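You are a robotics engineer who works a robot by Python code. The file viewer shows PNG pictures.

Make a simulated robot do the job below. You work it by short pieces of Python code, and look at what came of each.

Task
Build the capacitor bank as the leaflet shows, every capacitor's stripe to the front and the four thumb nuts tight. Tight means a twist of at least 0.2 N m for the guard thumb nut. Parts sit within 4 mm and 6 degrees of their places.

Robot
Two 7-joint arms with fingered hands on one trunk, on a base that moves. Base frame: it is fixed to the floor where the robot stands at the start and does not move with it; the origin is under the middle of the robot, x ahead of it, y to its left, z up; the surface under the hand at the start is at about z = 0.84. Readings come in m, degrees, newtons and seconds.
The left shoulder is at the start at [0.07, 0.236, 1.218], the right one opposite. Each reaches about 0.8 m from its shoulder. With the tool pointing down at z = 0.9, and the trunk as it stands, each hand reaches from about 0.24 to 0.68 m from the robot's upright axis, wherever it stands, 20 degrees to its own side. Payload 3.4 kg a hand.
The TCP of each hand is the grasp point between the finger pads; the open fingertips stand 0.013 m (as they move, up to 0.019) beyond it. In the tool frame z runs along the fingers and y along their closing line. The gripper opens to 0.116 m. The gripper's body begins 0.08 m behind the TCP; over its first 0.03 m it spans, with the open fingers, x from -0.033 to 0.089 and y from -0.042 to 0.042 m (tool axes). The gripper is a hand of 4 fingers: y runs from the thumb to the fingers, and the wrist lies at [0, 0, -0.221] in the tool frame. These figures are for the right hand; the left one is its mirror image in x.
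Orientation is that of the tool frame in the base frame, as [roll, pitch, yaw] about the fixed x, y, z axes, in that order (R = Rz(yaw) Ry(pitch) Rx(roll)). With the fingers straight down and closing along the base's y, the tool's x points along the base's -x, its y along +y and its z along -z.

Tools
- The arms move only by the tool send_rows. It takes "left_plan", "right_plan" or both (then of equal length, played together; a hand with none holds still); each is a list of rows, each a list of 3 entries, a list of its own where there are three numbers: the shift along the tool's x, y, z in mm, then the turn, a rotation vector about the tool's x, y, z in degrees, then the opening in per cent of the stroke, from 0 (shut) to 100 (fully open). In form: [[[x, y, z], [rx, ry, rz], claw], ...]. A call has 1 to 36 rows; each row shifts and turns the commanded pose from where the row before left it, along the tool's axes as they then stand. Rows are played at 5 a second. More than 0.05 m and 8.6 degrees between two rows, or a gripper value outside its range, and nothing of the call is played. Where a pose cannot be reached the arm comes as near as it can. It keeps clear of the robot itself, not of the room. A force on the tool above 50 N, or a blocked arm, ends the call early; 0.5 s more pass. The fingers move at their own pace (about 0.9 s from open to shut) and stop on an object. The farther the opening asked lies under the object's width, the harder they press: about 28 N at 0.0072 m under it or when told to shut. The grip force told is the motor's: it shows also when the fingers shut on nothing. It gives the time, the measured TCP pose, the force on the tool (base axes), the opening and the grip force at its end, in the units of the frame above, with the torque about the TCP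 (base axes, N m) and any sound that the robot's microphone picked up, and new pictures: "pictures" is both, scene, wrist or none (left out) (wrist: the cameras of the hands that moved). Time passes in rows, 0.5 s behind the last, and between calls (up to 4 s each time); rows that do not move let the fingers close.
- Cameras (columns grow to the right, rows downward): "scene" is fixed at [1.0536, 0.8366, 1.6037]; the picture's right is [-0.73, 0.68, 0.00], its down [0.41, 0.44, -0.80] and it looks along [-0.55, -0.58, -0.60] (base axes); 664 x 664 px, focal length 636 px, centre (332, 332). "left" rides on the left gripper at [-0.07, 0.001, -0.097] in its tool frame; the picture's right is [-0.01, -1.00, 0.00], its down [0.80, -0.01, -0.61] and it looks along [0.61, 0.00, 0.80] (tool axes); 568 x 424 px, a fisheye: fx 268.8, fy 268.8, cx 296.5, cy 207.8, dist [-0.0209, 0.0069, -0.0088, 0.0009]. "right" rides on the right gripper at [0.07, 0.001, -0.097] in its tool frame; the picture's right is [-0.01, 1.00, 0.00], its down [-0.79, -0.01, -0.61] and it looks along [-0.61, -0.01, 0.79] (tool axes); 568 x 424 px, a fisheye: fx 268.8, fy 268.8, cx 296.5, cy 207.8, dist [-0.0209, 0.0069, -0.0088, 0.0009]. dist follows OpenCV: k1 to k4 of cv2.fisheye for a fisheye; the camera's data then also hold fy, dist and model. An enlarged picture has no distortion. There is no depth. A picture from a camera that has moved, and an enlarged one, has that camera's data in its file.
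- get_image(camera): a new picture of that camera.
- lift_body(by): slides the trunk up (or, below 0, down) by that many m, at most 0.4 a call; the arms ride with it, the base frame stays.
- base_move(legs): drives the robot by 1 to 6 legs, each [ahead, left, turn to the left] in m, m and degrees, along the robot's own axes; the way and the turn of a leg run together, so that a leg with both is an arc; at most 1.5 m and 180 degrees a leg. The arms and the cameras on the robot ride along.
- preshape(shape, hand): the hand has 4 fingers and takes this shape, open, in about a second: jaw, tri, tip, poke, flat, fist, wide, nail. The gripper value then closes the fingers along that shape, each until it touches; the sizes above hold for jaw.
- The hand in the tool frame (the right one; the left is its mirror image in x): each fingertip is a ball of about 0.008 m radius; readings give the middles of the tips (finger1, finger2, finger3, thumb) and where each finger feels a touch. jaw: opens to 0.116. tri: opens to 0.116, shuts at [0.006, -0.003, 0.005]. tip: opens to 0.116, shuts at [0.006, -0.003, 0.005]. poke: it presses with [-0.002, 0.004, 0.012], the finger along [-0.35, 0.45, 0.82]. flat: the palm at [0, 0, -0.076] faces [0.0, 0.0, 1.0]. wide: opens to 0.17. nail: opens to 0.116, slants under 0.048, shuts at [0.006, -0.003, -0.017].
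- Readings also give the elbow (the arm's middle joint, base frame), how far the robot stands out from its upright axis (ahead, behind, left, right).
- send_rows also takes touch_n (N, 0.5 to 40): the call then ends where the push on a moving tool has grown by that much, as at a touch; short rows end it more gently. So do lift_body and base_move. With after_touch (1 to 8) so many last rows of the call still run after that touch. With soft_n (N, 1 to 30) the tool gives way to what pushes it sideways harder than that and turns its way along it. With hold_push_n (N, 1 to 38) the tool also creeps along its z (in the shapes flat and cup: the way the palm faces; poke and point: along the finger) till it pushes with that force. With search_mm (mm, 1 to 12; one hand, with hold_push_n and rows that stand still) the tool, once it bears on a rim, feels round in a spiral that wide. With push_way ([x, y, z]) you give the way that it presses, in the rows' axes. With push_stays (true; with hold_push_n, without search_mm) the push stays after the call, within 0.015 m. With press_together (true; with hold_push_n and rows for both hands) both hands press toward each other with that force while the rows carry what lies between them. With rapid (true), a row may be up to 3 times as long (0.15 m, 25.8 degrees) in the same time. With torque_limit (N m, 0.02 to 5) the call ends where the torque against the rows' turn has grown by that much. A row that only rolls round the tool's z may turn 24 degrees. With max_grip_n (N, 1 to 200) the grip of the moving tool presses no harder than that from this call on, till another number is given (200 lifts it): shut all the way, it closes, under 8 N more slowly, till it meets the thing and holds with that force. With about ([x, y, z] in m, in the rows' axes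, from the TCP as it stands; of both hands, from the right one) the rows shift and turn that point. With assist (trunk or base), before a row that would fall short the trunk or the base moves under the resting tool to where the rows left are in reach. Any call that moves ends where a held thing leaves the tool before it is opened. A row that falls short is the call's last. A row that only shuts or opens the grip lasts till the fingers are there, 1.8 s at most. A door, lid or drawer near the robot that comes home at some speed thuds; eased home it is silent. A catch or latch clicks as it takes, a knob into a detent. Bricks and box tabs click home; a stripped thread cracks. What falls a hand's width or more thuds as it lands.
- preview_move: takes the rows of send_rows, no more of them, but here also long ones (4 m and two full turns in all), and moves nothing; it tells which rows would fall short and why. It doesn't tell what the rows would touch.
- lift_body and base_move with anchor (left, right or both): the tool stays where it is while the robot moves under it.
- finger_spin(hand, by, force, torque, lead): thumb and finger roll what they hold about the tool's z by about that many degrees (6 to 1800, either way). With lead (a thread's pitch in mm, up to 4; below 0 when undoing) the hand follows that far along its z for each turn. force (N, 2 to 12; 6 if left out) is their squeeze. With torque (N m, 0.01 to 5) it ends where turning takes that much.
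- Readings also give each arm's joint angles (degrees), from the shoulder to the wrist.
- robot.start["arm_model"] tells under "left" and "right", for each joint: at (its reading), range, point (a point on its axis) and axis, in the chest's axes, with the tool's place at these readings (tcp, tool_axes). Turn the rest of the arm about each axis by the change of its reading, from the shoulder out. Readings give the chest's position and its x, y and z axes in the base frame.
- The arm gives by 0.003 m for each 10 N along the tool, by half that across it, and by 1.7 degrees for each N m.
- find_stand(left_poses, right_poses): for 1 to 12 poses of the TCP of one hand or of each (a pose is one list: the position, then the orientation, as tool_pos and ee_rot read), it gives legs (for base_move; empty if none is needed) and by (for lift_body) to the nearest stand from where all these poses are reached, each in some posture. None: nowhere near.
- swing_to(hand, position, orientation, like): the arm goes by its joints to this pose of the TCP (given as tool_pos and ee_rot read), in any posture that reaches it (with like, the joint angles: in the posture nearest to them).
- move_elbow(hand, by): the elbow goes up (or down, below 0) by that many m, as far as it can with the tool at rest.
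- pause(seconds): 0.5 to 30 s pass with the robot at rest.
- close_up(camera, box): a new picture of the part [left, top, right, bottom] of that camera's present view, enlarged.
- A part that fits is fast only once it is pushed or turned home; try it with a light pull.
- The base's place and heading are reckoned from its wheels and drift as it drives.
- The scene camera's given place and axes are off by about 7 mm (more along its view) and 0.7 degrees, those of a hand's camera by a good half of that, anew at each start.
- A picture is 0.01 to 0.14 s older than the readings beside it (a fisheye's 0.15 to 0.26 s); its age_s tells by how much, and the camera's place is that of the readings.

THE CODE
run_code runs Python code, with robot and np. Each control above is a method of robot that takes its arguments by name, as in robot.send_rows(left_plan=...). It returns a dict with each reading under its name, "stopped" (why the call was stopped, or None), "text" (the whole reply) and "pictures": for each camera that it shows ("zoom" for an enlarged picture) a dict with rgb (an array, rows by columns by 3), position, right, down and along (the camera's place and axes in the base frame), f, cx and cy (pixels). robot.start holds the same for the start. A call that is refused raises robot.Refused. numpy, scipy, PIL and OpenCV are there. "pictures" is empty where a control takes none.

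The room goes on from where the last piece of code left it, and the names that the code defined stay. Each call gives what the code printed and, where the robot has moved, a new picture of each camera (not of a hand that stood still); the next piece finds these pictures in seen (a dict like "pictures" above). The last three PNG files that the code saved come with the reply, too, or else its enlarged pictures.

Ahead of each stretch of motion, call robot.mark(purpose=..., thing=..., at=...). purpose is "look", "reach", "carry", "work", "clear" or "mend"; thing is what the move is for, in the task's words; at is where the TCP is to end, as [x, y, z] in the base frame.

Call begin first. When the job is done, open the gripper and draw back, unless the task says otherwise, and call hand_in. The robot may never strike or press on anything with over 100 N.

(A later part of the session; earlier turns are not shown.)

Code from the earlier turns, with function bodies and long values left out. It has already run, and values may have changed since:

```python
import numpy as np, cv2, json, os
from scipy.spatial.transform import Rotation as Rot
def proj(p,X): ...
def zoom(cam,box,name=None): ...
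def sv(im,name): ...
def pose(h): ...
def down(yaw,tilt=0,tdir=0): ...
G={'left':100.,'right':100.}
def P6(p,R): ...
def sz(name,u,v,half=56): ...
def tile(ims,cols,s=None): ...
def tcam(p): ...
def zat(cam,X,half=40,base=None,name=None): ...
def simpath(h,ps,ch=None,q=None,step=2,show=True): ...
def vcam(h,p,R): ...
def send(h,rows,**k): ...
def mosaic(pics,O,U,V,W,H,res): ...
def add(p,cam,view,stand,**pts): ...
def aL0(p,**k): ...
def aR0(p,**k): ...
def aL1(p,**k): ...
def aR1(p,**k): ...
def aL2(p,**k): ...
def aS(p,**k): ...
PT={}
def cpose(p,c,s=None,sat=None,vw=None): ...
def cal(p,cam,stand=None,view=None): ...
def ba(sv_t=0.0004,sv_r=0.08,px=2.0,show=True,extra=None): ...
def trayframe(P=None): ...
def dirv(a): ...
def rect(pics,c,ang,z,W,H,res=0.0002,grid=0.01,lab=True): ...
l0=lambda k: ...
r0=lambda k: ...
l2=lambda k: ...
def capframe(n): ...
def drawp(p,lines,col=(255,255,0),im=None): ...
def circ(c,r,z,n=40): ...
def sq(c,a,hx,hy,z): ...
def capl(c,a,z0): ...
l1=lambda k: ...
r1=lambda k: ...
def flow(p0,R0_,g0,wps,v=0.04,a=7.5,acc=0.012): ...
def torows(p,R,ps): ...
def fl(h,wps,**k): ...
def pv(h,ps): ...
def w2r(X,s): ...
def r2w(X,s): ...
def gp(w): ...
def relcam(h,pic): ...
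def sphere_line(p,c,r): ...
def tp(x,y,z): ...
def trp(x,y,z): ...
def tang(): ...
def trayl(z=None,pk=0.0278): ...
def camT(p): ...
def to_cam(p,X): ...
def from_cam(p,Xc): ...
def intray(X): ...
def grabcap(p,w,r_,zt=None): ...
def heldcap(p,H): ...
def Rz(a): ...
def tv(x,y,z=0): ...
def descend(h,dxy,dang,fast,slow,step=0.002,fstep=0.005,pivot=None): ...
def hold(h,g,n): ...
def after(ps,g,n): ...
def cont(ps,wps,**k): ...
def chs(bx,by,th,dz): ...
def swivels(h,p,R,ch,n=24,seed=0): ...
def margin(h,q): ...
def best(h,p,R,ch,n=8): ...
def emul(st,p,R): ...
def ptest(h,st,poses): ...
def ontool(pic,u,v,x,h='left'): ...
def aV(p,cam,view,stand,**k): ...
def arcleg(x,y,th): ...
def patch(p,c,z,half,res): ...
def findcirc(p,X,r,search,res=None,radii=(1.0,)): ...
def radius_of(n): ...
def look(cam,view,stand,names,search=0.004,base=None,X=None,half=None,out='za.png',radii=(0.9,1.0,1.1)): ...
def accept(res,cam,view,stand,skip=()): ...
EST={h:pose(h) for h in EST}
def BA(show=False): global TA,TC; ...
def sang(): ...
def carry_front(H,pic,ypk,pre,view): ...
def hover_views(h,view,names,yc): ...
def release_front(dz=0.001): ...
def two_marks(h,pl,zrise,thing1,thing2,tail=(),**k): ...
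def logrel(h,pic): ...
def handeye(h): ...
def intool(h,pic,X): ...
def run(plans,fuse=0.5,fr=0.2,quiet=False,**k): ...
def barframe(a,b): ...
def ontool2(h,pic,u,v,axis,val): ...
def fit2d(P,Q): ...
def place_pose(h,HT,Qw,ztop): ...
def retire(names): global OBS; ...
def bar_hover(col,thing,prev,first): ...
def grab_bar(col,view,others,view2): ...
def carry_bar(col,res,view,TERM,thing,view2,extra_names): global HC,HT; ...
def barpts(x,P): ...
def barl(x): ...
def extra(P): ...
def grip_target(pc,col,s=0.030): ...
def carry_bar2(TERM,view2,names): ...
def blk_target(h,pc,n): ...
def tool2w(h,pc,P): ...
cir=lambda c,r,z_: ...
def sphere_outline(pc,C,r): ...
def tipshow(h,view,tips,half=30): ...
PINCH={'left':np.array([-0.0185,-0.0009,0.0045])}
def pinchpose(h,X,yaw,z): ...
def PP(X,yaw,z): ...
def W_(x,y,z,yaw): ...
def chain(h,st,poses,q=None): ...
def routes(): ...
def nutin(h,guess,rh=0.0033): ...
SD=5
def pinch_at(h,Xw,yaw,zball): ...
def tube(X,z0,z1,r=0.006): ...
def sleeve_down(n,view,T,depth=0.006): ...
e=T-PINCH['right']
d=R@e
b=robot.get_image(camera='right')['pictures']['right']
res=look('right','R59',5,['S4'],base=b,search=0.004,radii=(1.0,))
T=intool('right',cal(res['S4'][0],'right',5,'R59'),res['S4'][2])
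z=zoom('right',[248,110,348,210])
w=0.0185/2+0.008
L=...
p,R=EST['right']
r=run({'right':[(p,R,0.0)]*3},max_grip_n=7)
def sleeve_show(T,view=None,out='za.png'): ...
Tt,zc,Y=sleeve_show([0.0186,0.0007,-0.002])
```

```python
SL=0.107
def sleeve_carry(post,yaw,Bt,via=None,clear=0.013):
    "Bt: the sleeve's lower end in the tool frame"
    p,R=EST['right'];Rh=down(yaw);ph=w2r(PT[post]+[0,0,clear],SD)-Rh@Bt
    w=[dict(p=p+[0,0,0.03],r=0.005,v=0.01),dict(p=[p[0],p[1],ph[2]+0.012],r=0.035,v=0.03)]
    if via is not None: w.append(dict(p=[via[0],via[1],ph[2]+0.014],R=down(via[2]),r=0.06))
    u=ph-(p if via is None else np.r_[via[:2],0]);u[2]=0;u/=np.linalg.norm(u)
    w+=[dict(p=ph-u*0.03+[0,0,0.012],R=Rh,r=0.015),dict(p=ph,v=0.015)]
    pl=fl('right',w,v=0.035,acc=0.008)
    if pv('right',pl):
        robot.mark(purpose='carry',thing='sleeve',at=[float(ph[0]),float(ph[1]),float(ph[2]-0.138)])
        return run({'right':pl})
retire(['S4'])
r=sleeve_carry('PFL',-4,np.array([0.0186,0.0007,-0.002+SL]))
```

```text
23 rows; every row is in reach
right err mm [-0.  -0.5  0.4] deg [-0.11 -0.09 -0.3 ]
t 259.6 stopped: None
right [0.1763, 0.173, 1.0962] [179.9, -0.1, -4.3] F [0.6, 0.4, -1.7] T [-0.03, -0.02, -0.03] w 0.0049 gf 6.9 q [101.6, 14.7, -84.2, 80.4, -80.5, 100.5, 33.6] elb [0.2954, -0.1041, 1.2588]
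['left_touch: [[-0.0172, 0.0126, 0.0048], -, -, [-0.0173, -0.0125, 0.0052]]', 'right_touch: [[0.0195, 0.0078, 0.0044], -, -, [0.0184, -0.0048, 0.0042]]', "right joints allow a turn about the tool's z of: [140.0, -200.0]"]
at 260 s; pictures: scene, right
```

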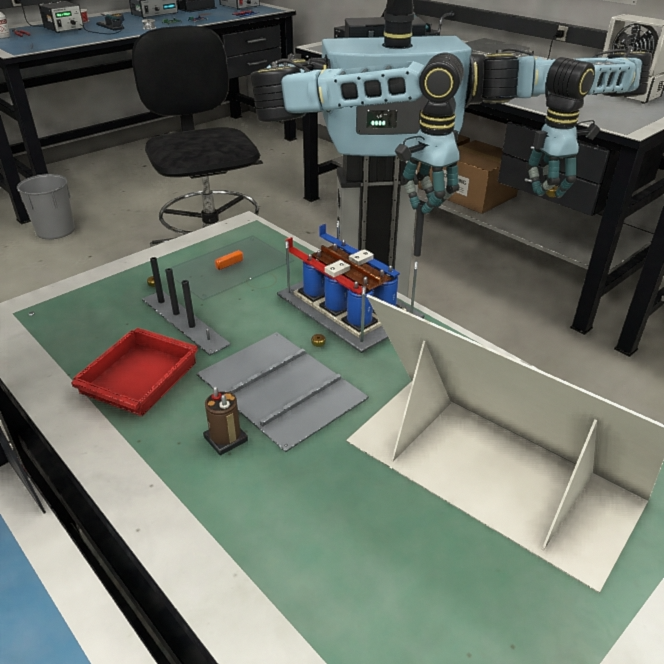

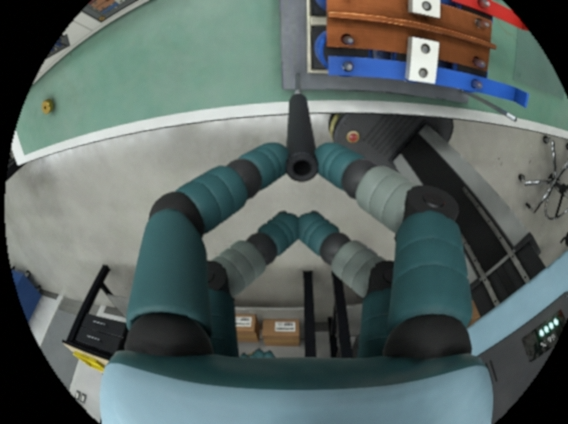

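```python
b=robot.get_image(camera='right')['pictures']['right'];logrel('right',b)
res=look('right','R60',5,['FLw','FLr','FMw','FMr','FRw','FRr','BLw','nutD'],base=b,radii=(1.0,1.1),out='zb.png')
def sleeve_views(post,view,Bt,Tt):
    bc=cal(b,'right',SD,view);B=tool2w('right',bc,Bt);u,v=proj(bc,B);z=zoom('right',[u-25,v-25,u+25,v+25]);zc=cal(z,'right',SD,view)
    s=zat('scene',PT[post]+[0,0,0.008],22);sc=cal(s,'scene',0,'S')
    P=PT[post];L=[cir(P,0.002,P[2]),cir(P,0.003,P[2]-0.004),cir(P,0.003,0.93)];M=[cir(B,0.006,B[2]),cir(B,0.0068,B[2]+0.001)]
    ims=[drawp(c,M,(255,0,255),drawp(c,L)) for c in (zc,sc)]
    sv(tile(ims,2,664),'za.png');print('B',B,'post',P);return zc,sc,B
Bt=np.array([0.0186,0.0007,-0.002+SL])
zc,sc,B=sleeve_views('PFL','R60',Bt,Tt)
```

```text
FLw off mm [ 0.1 -1.6] score 1.08 r 2.0
FLr off mm [ 0.2 -1.8] score 1.07 r 2.0
FMw off mm [3.1 0.7] score 0.5 r 2.0
FMr off mm [ 0.1 -2.1] score 0.53 r 2.0
FRw off mm [-0.3 -2.4] score 0.44 r 2.0
FRr off mm [-0.3 -2.4] score 0.5 r 2.0
BLw out of view
nutD off mm [ 0.7 -1.4] score 0.8 r 3.0
B [0.1902 0.1727 0.9911] post [0.1901 0.174  0.9778]
at 260 s; pictures: zb.png, za.png
```

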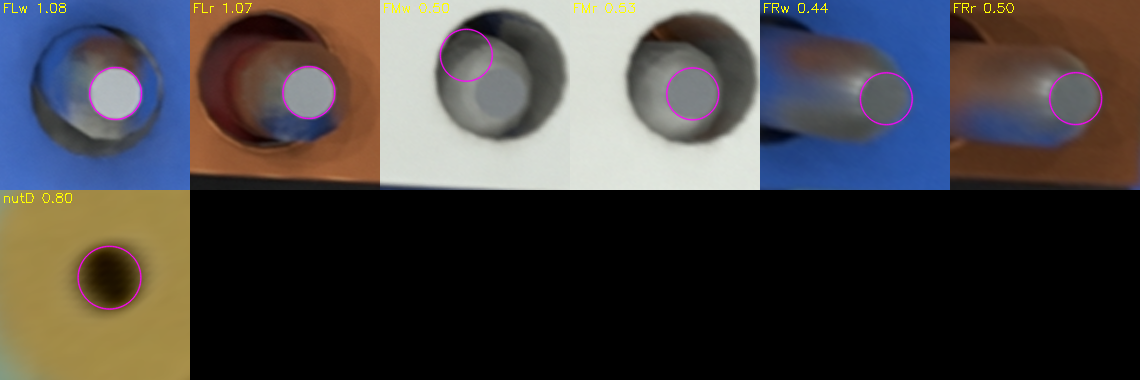

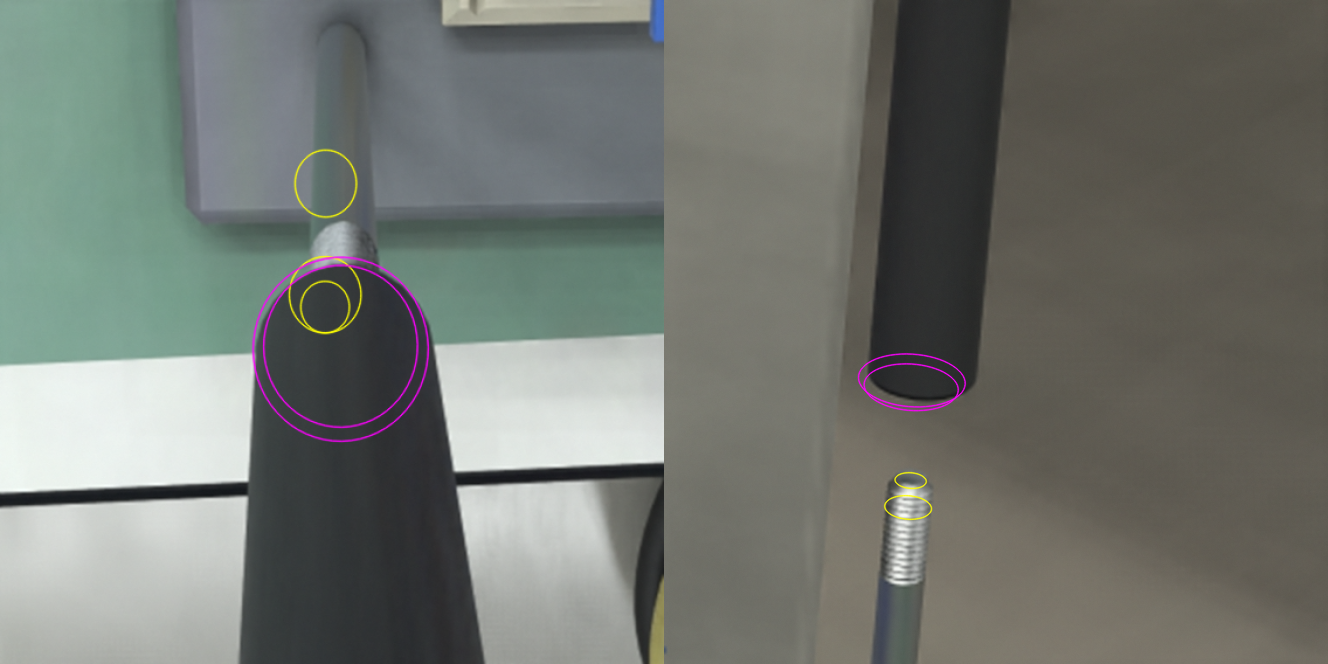

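```python
def sleeve_insert(dxy,Tt,Bt,drop,over=0.003):
    p,R=EST['right'];pm,Rm=pose('right');p=0.5*(p+pm)
    ax=Rm@(Bt-Tt);ax/=np.linalg.norm(ax);rv=np.cross(ax,[0,0,-1.]);print('tilt fix deg',np.degrees(rv).round(2))
    EST['right']=(p,R);B0=p+R@Bt;ps=[]
    zs=[0.002,0.004,0.006]+list(np.arange(0.010,drop-0.008,0.005));zs+=list(np.arange(zs[-1]+0.003,drop+over+0.001,0.0025))
    for i,dz in enumerate(zs):
        s=min(1,(i+1)/3);s2=np.clip((dz-0.012)/0.03,0,1);Ri=Rot.from_rotvec(rv*s2).as_matrix()@R
        ps.append((B0+np.r_[np.array(dxy)*s,-dz]-Ri@Bt,Ri,0.0))
    print(len(ps),'rows');return run({'right':ps},touch_n=3.5)
Tt,_,_=sleeve_show(Tt,out='zc.png')
r=sleeve_insert([0.0007,-0.0001],Tt,np.array([0.0181,0.0008,-0.002+SL]),0.1385)
```

```text
top in tool [ 0.0179  0.0023 -0.002 ] 0.96
tilt fix deg [-0.69  0.28  0.  ]
32 rows
right err mm [ 0.2  0.8 -0.2] deg [ 0.11 -0.22 -0.14]
t 266.3 stopped: None
right [0.1777, 0.1751, 0.9555] [179.4, 0.0, -4.2] F [0.0, -1.1, 1.5] T [-0.02, -0.05, -0.01] w 0.0036 gf 6.8 q [89.0, 16.0, -92.7, 83.6, -90.3, 87.4, 34.2] elb [0.3049, -0.1003, 1.1979]
['left_touch: [[-0.0169, 0.012, 0.0046], -, -, [-0.0173, -0.0135, 0.0038]]', 'right_touch: [[0.019, 0.0076, 0.0047], -, -, [0.0172, -0.0055, 0.0047]]', "right joints allow a turn about the tool's z of: [140.0, -200.0]"]
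at 266 s; pictures: scene, right, zc.png
```

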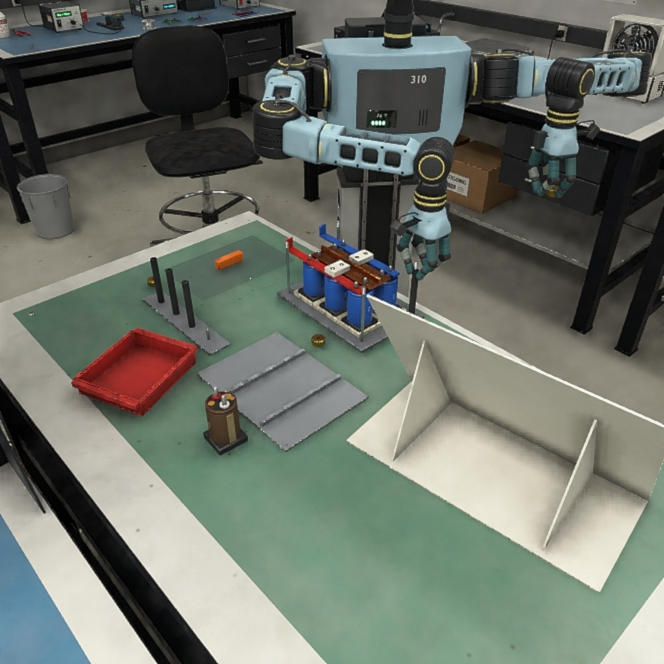

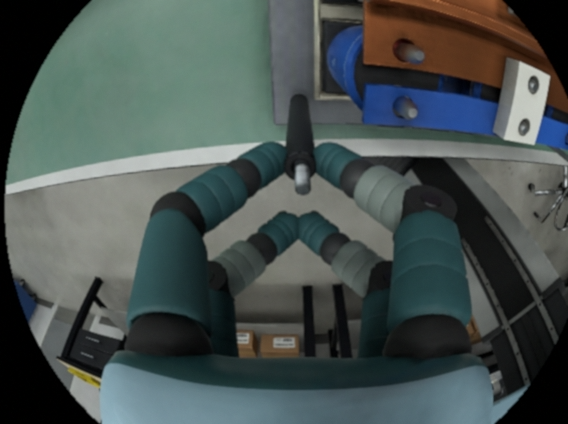

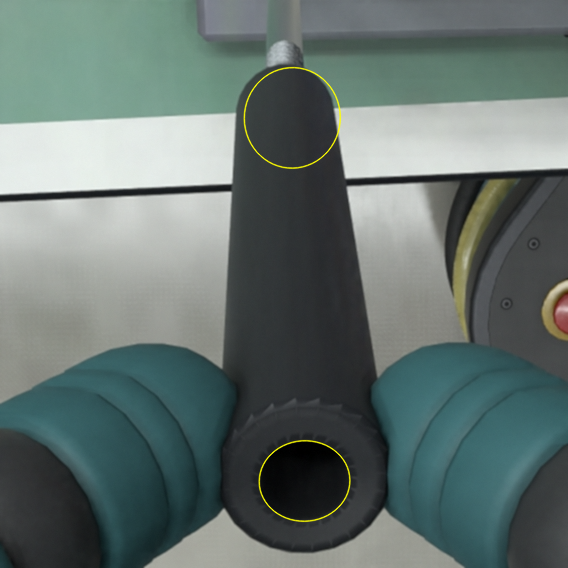

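```python
b=robot.get_image(camera='right')['pictures']['right'];logrel('right',b);bc=cal(b,'right',5,'R61')
z=zoom('right',[248,85,358,205]);zc=cal(z,'right',5,'R61')
s=zat('scene',PT['PFL']+[0,0,-0.03],30);sc=cal(s,'scene',0,'S');P=PT['PFL']
l=robot.get_image(camera='left')['pictures']['left']
sv(tile([cv2.resize(z['rgb'],(664,664)),drawp(sc,[cir(P,0.0068,0.960),cir(P,0.002,P[2])])],2),'za.png')
print(robot.pause(seconds=0.5)['right_mean force'])
```

```text
[0.43, -0.37, 2.25]
at 267 s; pictures: scene, za.png
```

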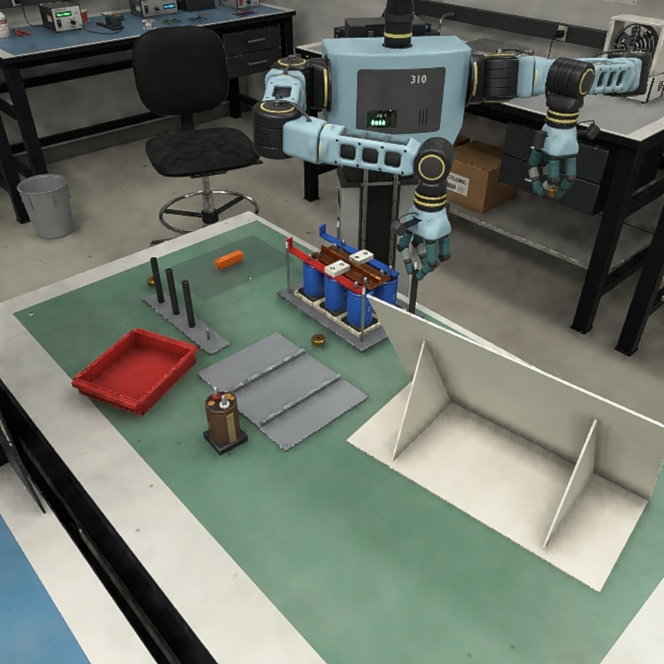

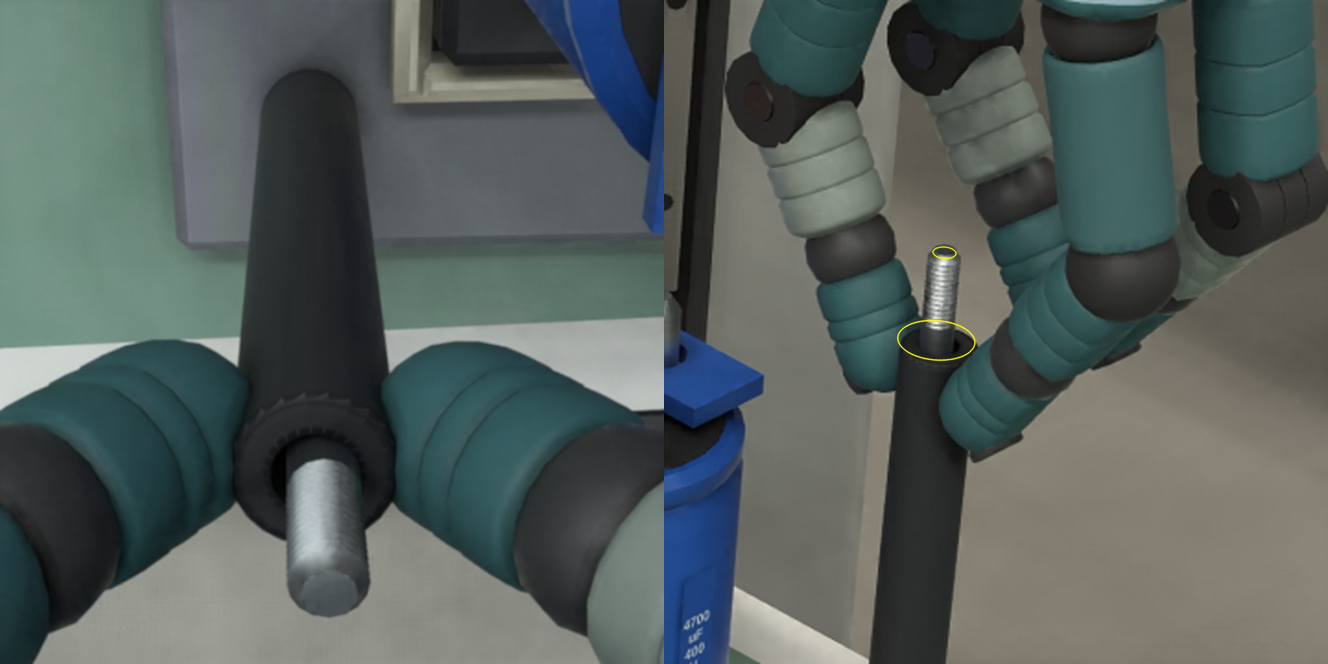

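```python
def to_sleeve(n,yaw,view,depth=0.006,via=None):
    p,R=EST['right'];ps_,Rs_=pinch_at('right',PT[n],yaw,PT[n][2]-depth)
    pl=[(p+[0,0,0.0005],R,gp(0.016)),(p+[0,0,0.001],R,gp(0.023))]
    u=ps_-p;u[2]=0;u/=np.linalg.norm(u)
    w=[dict(p=p+[0,0,0.068],r=0.02,v=0.02)]+([dict(p=[via[0],via[1],1.025],R=down(via[2]),r=0.06)] if via else [])
    pl+=cont(pl,w+[dict(p=ps_-u*0.03+[0,0,0.062],R=Rs_,g=gp(0.028),r=0.03),dict(p=ps_+[0,0,0.028],v=0.02)],v=0.04)
    if not pv('right',pl): return
    r=two_marks('right',pl,0.045,'sleeve','sleeve')
    b=robot.get_image(camera='right')['pictures']['right'];logrel('right',b)
    res=look('right',view,5,[n],base=b,search=0.005,radii=(1.0,))
    T=intool('right',cal(res[n][0],'right',5,view),res[n][2]);print(T);return T
T=to_sleeve('S3',-25,'R62')
```

```text
20 rows; every row is in reach
right err mm [0.4 1.5 0.4] deg [ 0.36 -0.17 -0.  ]
t 273.5 stopped: None
right [0.5215, -0.1073, 0.9796] [-179.6, 0.0, -25.0] F [-0.6, 0.5, -0.3] T [0.0, 0.0, 0.01] w 0.0282 gf 0.1 q [86.9, 76.3, -87.1, 88.3, -90.7, 89.4, -0.7] elb [0.3625, -0.3716, 1.2018]
['left_touch: [[-0.0171, 0.0117, 0.0042], -, -, [-0.0175, -0.013, 0.0047]]', "right joints allow a turn about the tool's z of: [170.0, -170.0]"]
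S3 off mm [0.1 0.9] score 0.98 r 3.6
[0.0176 0.0006 0.0254]
at 273 s; pictures: scene, right, za.png
```

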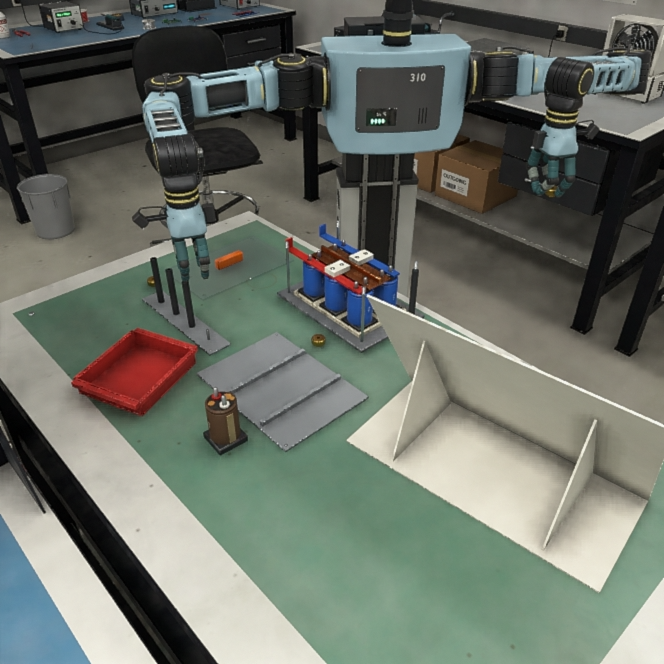

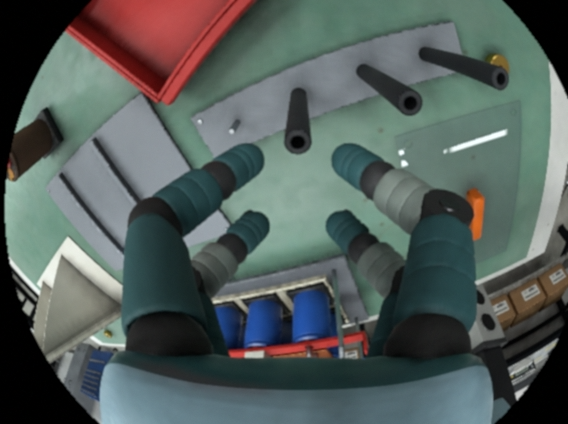

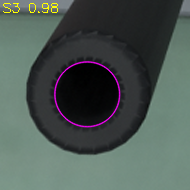

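```python
PINCH['right']=np.array([0.0183,0.0010,0.0045])
def sleeve_grip(T,depth=0.006):
    p,R=EST['right'];e=T-(PINCH['right']-[0,0,depth]);d=R@e
    if np.linalg.norm(e[:2])>0.003 or abs(e[2])>0.003: print('too far off',e);return
    if np.linalg.norm(e)<0.0005: d=d*0
    r=run({'right':[(p+d,R,gp(0.0195)),(p+d,R,gp(0.0165)),(p+d,R,0.0),(p+d,R,0.0)]},max_grip_n=7)
    return sleeve_show(PINCH['right']-[0,0,depth])[0]
r,T=sleeve_down('S3','R63',T)
Tt=sleeve_grip(T)
```

```text
right err mm [ 1.6  1.  -1.2] deg [0.15 0.04 0.1 ]
t 275.1 stopped: None
right [0.5225, -0.1064, 0.9513] [-179.8, 0.1, -24.9] F [-1.1, 0.1, 0.0] T [0.01, -0.02, -0.01] w 0.0232 gf 0.1 q [83.9, 75.8, -88.2, 87.8, -91.3, 85.5, -0.7] elb [0.3597, -0.369, 1.1981]
['left_touch: [[-0.0169, 0.0125, 0.0056], -, -, [-0.0163, -0.0133, 0.0039]]', "right joints allow a turn about the tool's z of: [170.0, -170.0]"]
S3 off mm [ 1.8 -0.9] score 0.96 r 3.6
top in tool [ 0.0208  0.0017 -0.0016]
right err mm [-1.1 -1.  -0.8] deg [0.12 0.03 0.08]
t 276.8 stopped: None
right [0.5226, -0.1096, 0.9512] [-179.8, 0.1, -24.9] F [-0.1, 0.2, 1.2] T [-0.02, 0.01, -0.02] w 0.0071 gf 1.4 q [83.9, 75.9, -88.1, 87.5, -91.2, 85.5, -1.0] elb [0.3607, -0.3712, 1.1974]
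['left_mean force: [0.0, 0.23, -0.35]', 'left_touch: [[-0.017, 0.0129, 0.0052], -, -, [-0.0174, -0.013, 0.0045]]', 'right_mean force: [0.05, 0.15, 0.35]', 'right_touch: [[0.0178, 0.0054, 0.0035], -, -, [0.0177, -0.0075, 0.0046]]', "right joints allow a turn about the tool's z of: [170.0, -170.0]"]
top in tool [ 0.0173  0.0004 -0.0015] 0.95
at 277 s; pictures: scene, right, za.png
```

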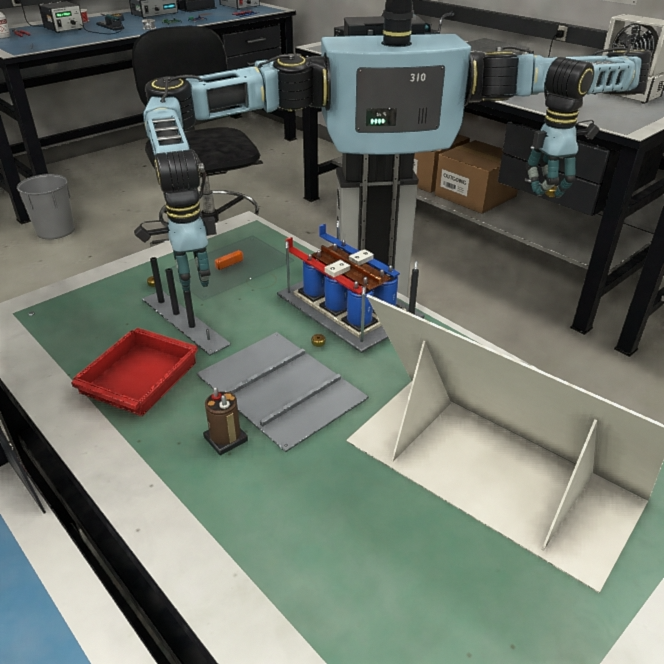

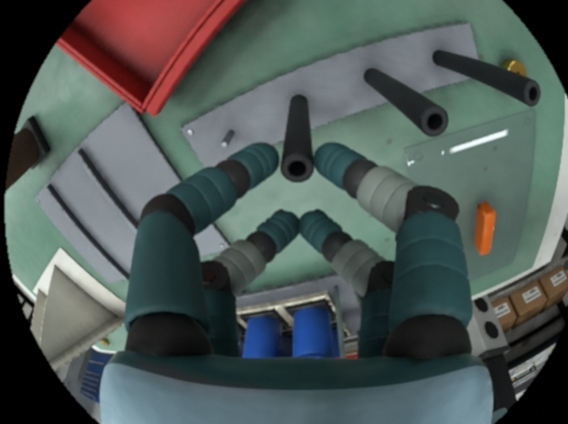

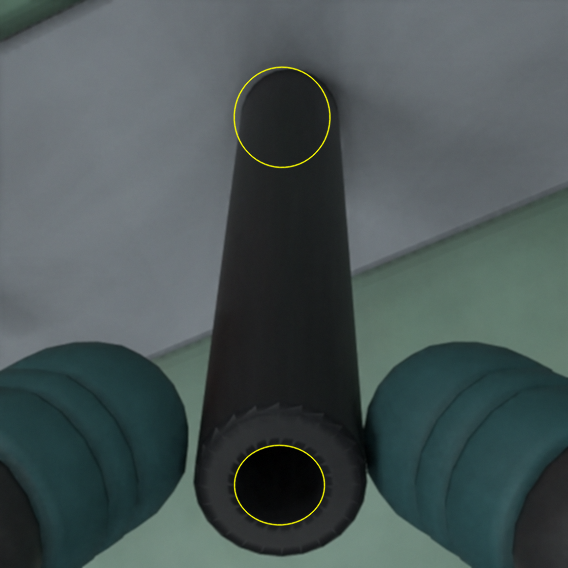

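```python
r=run({'right':hold('right',0.0,2)})
Tt,_,_=sleeve_show(Tt,out='zc.png')
if r['right_grip_force']>5:
    retire(['S3']);Bt=np.array([0.0175,0.0012,Tt[2]+SL])
    r=sleeve_carry('PBL',-25,Bt)
    b=robot.get_image(camera='right')['pictures']['right'];logrel('right',b)
    res=look('right','R64',5,['BLr','BLw','BRr','BRw','nutB','PBR'],base=b,radii=(1.0,1.1),out='zb.png')
    zc,sc,B=sleeve_views('PBL','R64',Bt,Tt)
```

```text
right err mm [-0.5 -0.5 -0.3] deg [0.1  0.03 0.06]
t 277.9 stopped: None
right [0.5226, -0.1096, 0.9513] [-179.8, 0.1, -24.9] F [0.2, -0.7, 0.0] T [0.01, 0.0, 0.01] w 0.0046 gf 3.4 q [83.9, 75.9, -88.1, 87.5, -91.2, 85.5, -1.0] elb [0.3607, -0.3712, 1.1974]
['left_mean force: [0.06, 0.07, -0.35]', 'left_touch: [[-0.0176, 0.0119, 0.005], -, -, [-0.0171, -0.0127, 0.004]]', 'right_mean force: [-0.11, 0.06, 0.11]', 'right_touch: [[0.0166, 0.0067, 0.0055], -, -, [0.0167, -0.0085, 0.0056]]', "right joints allow a turn about the tool's z of: [170.0, -170.0]"]
top in tool [ 0.0158  0.0001 -0.0015] 0.95
at 278 s; pictures: scene, zc.png
```

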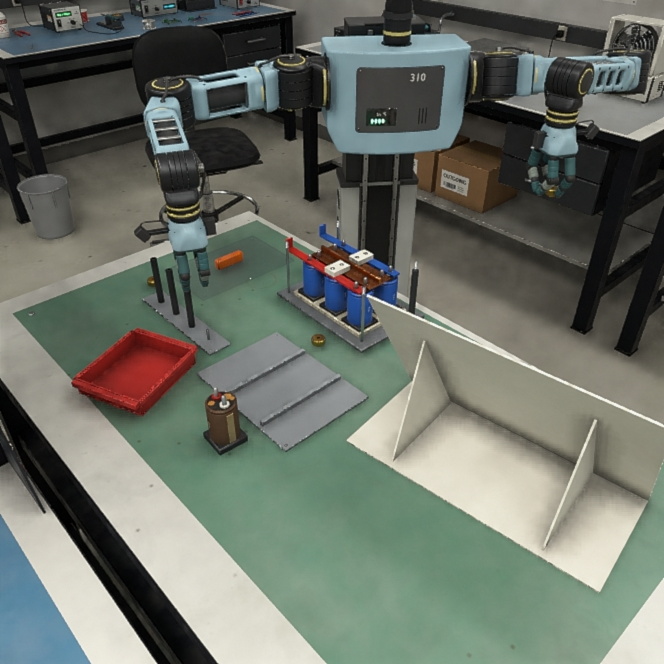

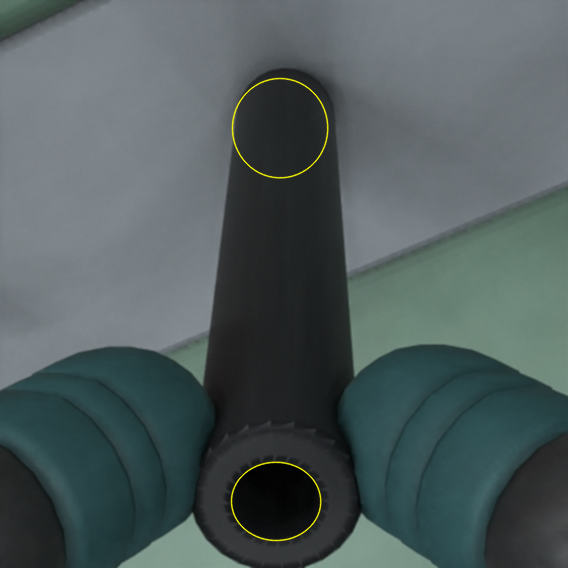

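```python
r=run({'right':hold('right',0.0,2)});print(r['right_fingertips'])
Tt,_,_=sleeve_show(Tt,out='zc.png')
```

```text
right err mm [-0.3 -0.2 -0.2] deg [ 0.17 -0.02  0.05]
t 278.4 stopped: None
right [0.5226, -0.1096, 0.9512] [-179.7, 0.1, -24.9] F [0.4, 0.1, -0.7] T [-0.02, 0.0, 0.02] w 0.0047 gf 3.5 q [83.9, 75.9, -88.1, 87.5, -91.2, 85.5, -1.0] elb [0.3607, -0.3712, 1.1974]
['left_mean force: [-0.01, -0.02, -0.73]', 'left_touch: [[-0.0172, 0.0123, 0.0049], -, -, [-0.0171, -0.0136, 0.0037]]', 'right_mean force: [0.0, -0.06, -0.1]', 'right_touch: [[0.0174, 0.0063, 0.0053], -, -, [0.017, -0.0087, 0.0057]]', "right joints allow a turn about the tool's z of: [170.0, -170.0]"]
[[0.0186, 0.0115, 0.0052], [-0.0188, 0.0061, 0.0047], [-0.0193, -0.0061, 0.0046], [0.0188, -0.0139, 0.005]]
top in tool [ 0.0162  0.0001 -0.0015] 0.96
at 278 s; pictures: scene, zc.png
```

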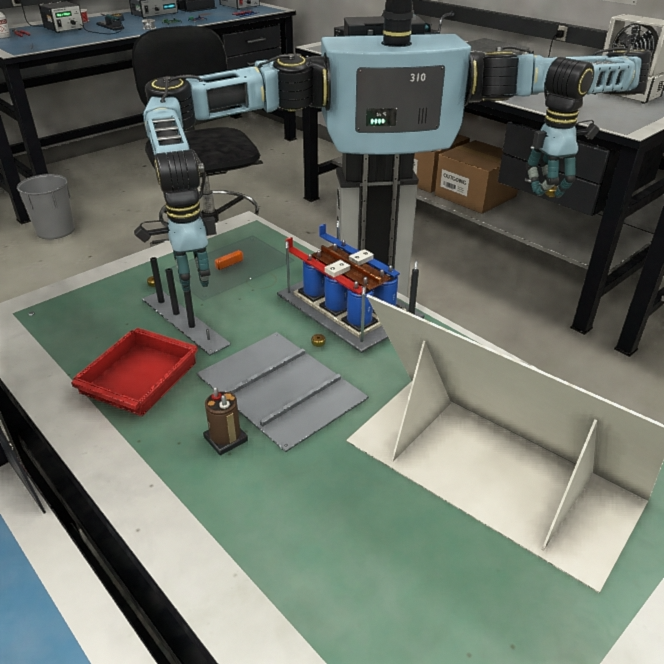

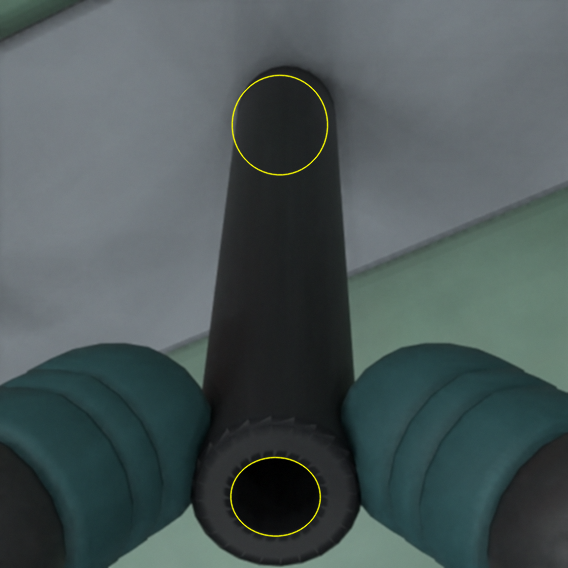

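```python
retire(['S3']);Bt=np.array([0.0178,0.0008,Tt[2]+SL])
r=sleeve_carry('PBL',-25,Bt)
b=robot.get_image(camera='right')['pictures']['right'];logrel('right',b)
Tt,_,_=sleeve_show(Tt,out='zc.png')
res=look('right','R64',5,['BLr','BLw','BRr','BRw','nutB','PBR'],base=b,radii=(1.0,1.1),out='zb.png')
zc,sc,B=sleeve_views('PBL','R64',Bt,Tt)
```

```text
21 rows; every row is in reach
right err mm [1.3 0.1 0.7] deg [-0.13 -0.05 -0.1 ]
t 284.0 stopped: None
right [0.3203, 0.1716, 1.0969] [179.9, -0.1, -25.1] F [0.6, -0.1, 0.2] T [0.03, 0.02, -0.01] w 0.0062 gf 3.6 q [101.4, 22.0, -86.0, 64.2, -84.2, 101.9, 30.6] elb [0.3204, -0.1283, 1.2525]
['left_touch: [[-0.017, 0.0122, 0.0046], -, -, [-0.0169, -0.0123, 0.0049]]', 'right_touch: [[0.0172, 0.0061, 0.0038], -, -, [0.0169, -0.0079, 0.0031]]', "right joints allow a turn about the tool's z of: [140.0, -200.0]"]
top in tool [ 0.0151 -0.0001 -0.0015] 1.01
BLr off mm [0.1 0.8] score 1.31 r 2.0
BLw off mm [-0.2  0.9] score 1.37 r 2.0
BRr off mm [-0.3 -0.1] score 0.58 r 2.0
BRw off mm [-0.5 -0. ] score 0.58 r 2.0
nutB off mm [0.4 1.1] score 1.54 r 3.3
PBR off mm [1.2 3.6] score 0.36 r 2.2
B [0.3319 0.1685 0.9917] post [0.3301 0.1671 0.9777]
at 284 s; pictures: scene, right, zc.png, zb.png, za.png
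```

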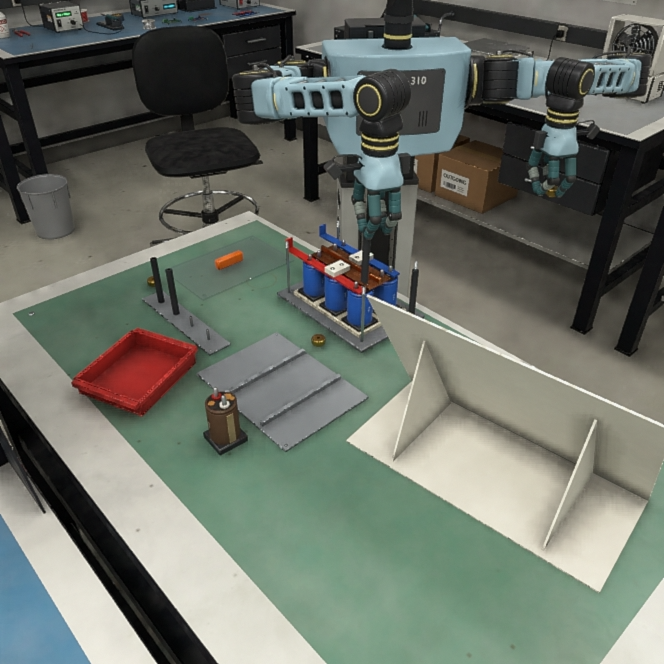

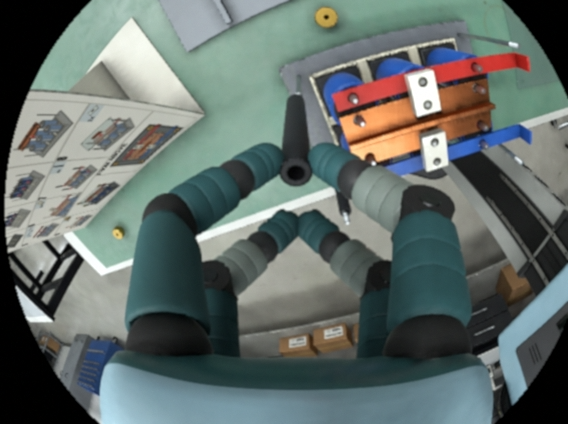

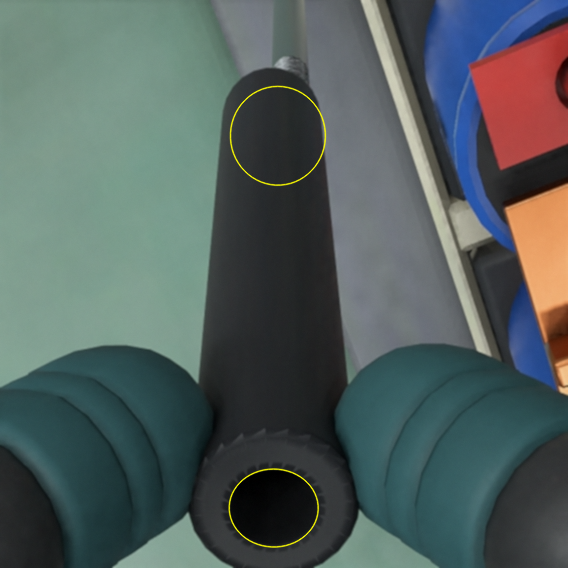

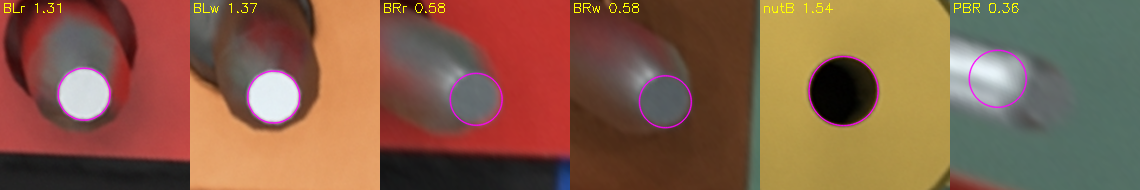

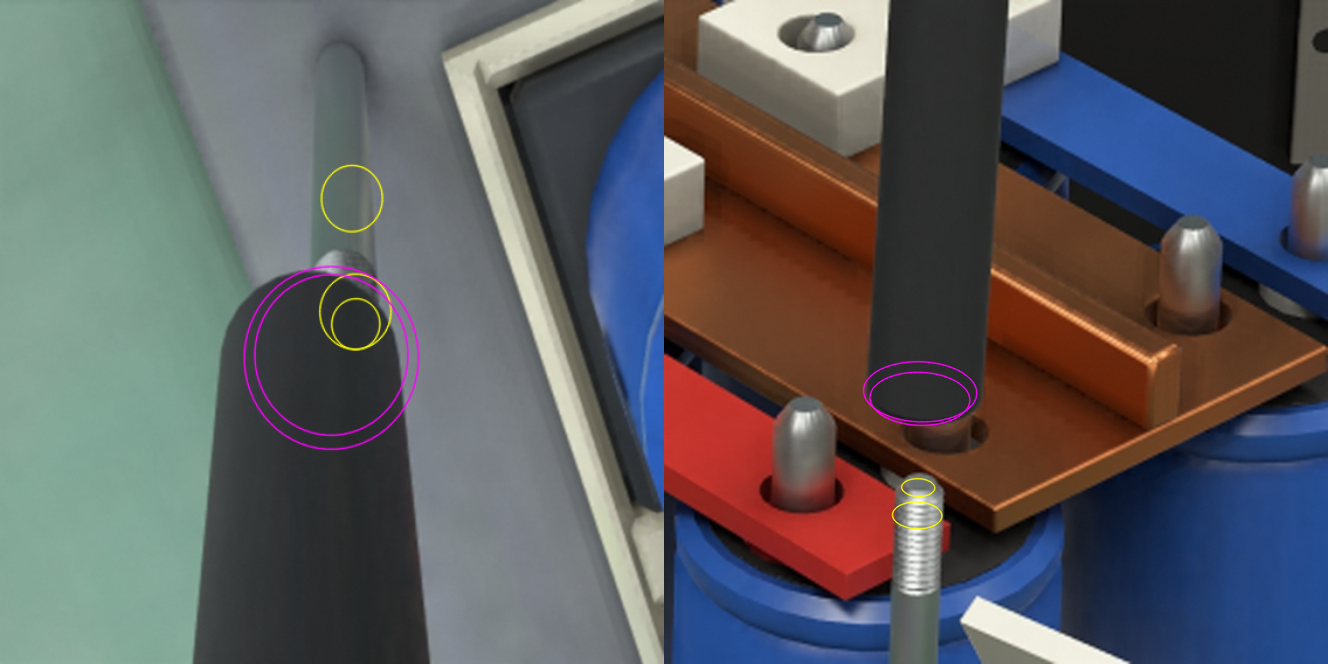

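```python
r=sleeve_insert([-0.0016,-0.0024],Tt,np.array([0.0170,-0.0009,Tt[2]+SL]),0.1395)
z=zoom('right',[243,85,353,205],'za.png')
```

```text
tilt fix deg [0.19 1.12 0.  ]
33 rows
right err mm [1.4 0.3 0. ] deg [-0.09 -0.26 -0.18]
t 291.4 stopped: stopped in row 33 (right hand): the force on the tool changed by as much as was asked; the commanded pose now lies on the row's line, as far along as the tool got
right [0.3218, 0.1691, 0.9557] [179.7, 0.8, -25.2] F [0.7, 0.2, 1.7] T [0.0, -0.01, 0.01] w 0.0063 gf 4.5 q [88.1, 25.6, -90.7, 70.4, -90.4, 87.7, 32.1] elb [0.329, -0.1393, 1.1891]
['left_touch: [[-0.0172, 0.0122, 0.0049], -, -, [-0.0169, -0.0134, 0.0043]]', 'right_touch: [[0.0166, 0.0042, 0.0035], -, -, [0.0162, -0.0083, 0.0043]]', "right joints allow a turn about the tool's z of: [140.0, -200.0]"]
at 291 s; pictures: scene, right, za.png
```

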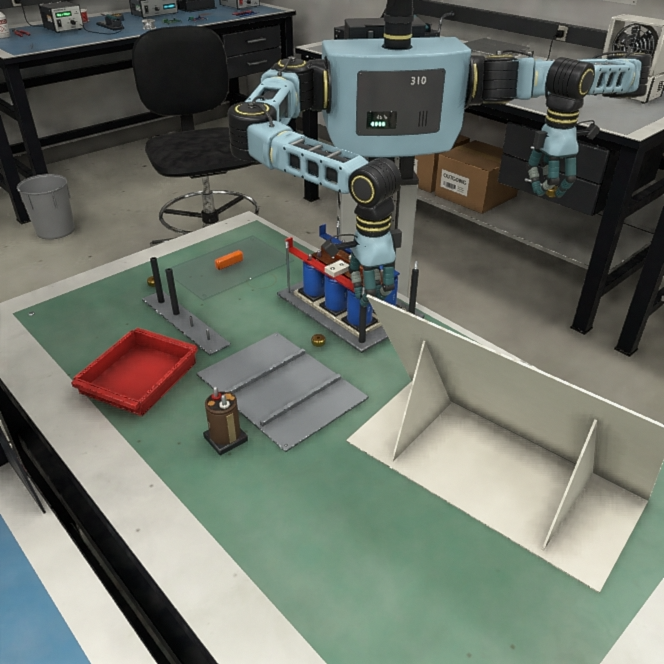

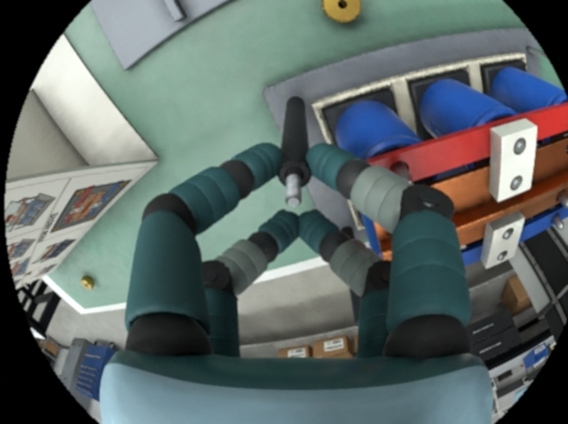

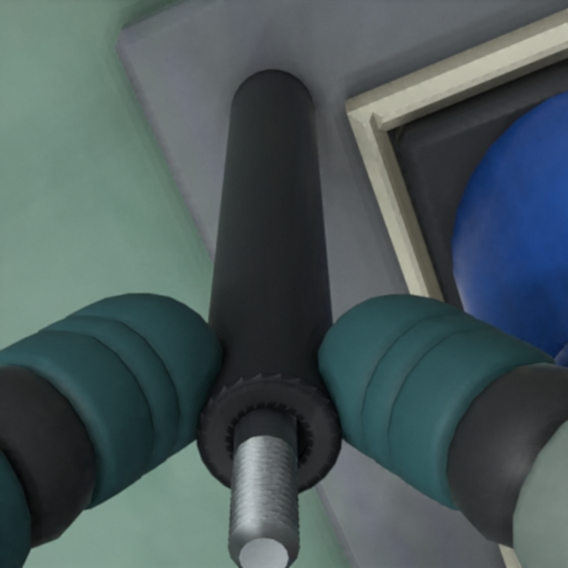

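```python
PINCH['right']=np.array([0.0188,0.0006,0.0045])
T_,im=nutin('left',[-0.0155,-0.0015,-0.001])
T=to_sleeve('S2',-23,'R65')
r,T=sleeve_down('S2','R66',T)
```

```text
nut in tool [-0.0152 -0.0011 -0.001 ] score 1.6 r 3.3
18 rows; every row is in reach
right err mm [-2.6 -1.  -0.5] deg [-0.09  0.04 -0.1 ]
t 297.6 stopped: None
right [0.5161, -0.1699, 0.9787] [179.9, 0.0, -23.1] F [-0.5, -0.3, 0.6] T [-0.02, -0.05, 0.01] w 0.0259 gf 0.0 q [86.0, 87.1, -85.6, 95.4, -90.2, 90.5, -6.4] elb [0.3416, -0.4217, 1.1998]
['left_touch: [[-0.0168, 0.0127, 0.0038], -, -, [-0.0174, -0.0133, 0.0041]]', "right joints allow a turn about the tool's z of: [170.0, -160.0]"]
S2 off mm [0.6 1.3] score 1.0 r 3.6
[ 0.0199 -0.0017  0.0254]
right err mm [ 1.2  0.1 -0.5] deg [ 0.02 -0.01 -0.08]
t 299.3 stopped: None
right [0.5205, -0.1676, 0.9515] [180.0, 0.0, -23.1] F [-0.3, -0.4, 0.1] T [0.0, 0.02, -0.02] w 0.023 gf 0.1 q [83.2, 86.4, -87.2, 94.3, -90.8, 86.1, -6.6] elb [0.3424, -0.4188, 1.1943]
['left_touch: [[-0.0168, 0.0115, 0.0042], -, -, [-0.0178, -0.013, 0.0036]]', "right joints allow a turn about the tool's z of: [170.0, -160.0]"]
S2 off mm [ 3.  -0.3] score 0.95 r 3.6
top in tool [ 0.0207  0.0023 -0.0014]
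at 299 s; pictures: scene, right, za.png
```

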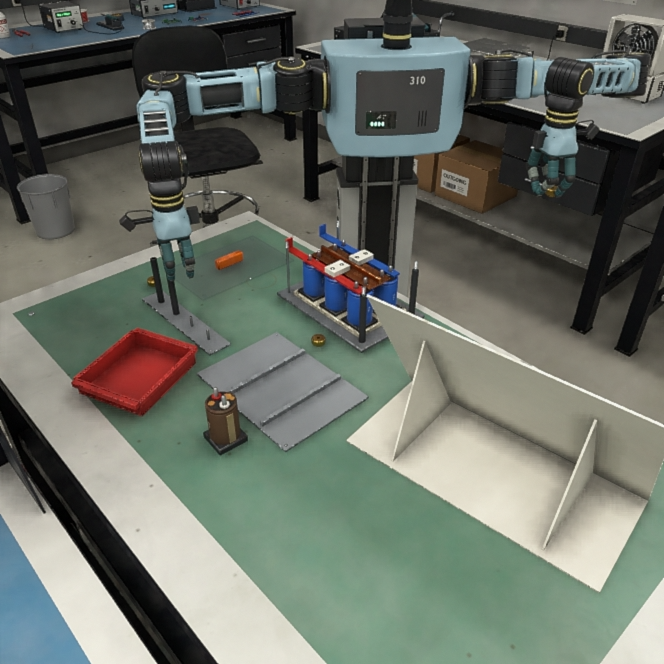

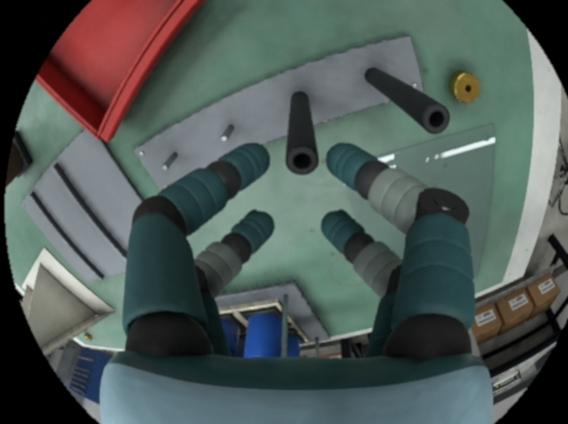

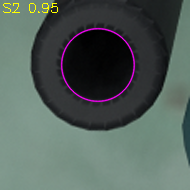

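```python
def trim(n,T,view,g=0.0185,depth=0.006):
    p,R=EST['right'];e=T-(PINCH['right']-[0,0,depth]);d=R@e
    r=run({'right':[(p+d,R,gp(g))]},max_grip_n=7)
    b=robot.get_image(camera='right')['pictures']['right'];logrel('right',b)
    res=look('right',view,5,[n],base=b,search=0.004,radii=(1.0,))
    T=intool('right',cal(res[n][0],'right',5,view),res[n][2]);print('top in tool',T);return T
def shut(T):
    p,R=EST['right'];r=run({'right':[(p,R,0.0)]*3},max_grip_n=7);print(r['right_fingertips'])
    return sleeve_show(T,out='zc.png')[0]
T=trim('S2',T,'R67')
if abs(T[0]-0.0188)<0.0009 and abs(T[1]-0.0006)<0.0012: Tt=shut(T)
```

```text
right err mm [-1.   1.2 -0.5] deg [ 0.01 -0.01 -0.06]
t 300.0 stopped: None
right [0.52, -0.1688, 0.9511] [180.0, 0.0, -23.1] F [-0.3, -0.1, -0.5] T [-0.04, -0.01, 0.01] w 0.0188 gf 0.1 q [83.2, 86.7, -87.1, 94.4, -90.7, 86.1, -6.9] elb [0.3423, -0.4156, 1.1941]
['left_touch: [[-0.017, 0.0115, 0.0032], -, -, [-0.0179, -0.0124, 0.0033]]', "right joints allow a turn about the tool's z of: [180.0, -160.0]"]
S2 off mm [-0.6 -0.7] score 0.98 r 3.6
top in tool [ 0.018   0.0009 -0.0003]
right err mm [-0.5  0.5 -0.4] deg [ 0.01 -0.01 -0.05]
t 301.2 stopped: None
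right [0.52, -0.1689, 0.951] [180.0, 0.0, -23.1] F [0.0, 0.5, 0.0] T [-0.01, 0.01, -0.04] w 0.0046 gf 7.0 q [83.2, 86.7, -87.1, 94.4, -90.7, 86.2, -6.9] elb [0.3423, -0.4156, 1.1941]
['left_mean force: [0.09, -0.07, -0.35]', 'left_touch: [[-0.0166, 0.0123, 0.0046], -, -, [-0.0169, -0.0129, 0.0036]]', 'right_mean force: [-0.1, 0.12, -0.01]', 'right_touch: [[0.0178, 0.0087, 0.0053], -, -, [0.0196, -0.0051, 0.0053]]', "right joints allow a turn about the tool's z of: [180.0, -160.0]"]
[[0.0194, 0.0144, 0.0052], [-0.0192, 0.006, 0.0038], [-0.0196, -0.006, 0.0041], [0.0187, -0.0108, 0.0055]]
top in tool [ 0.0177  0.0021 -0.0003] 0.95
at 301 s; pictures: scene, right, za.png, zc.png
```

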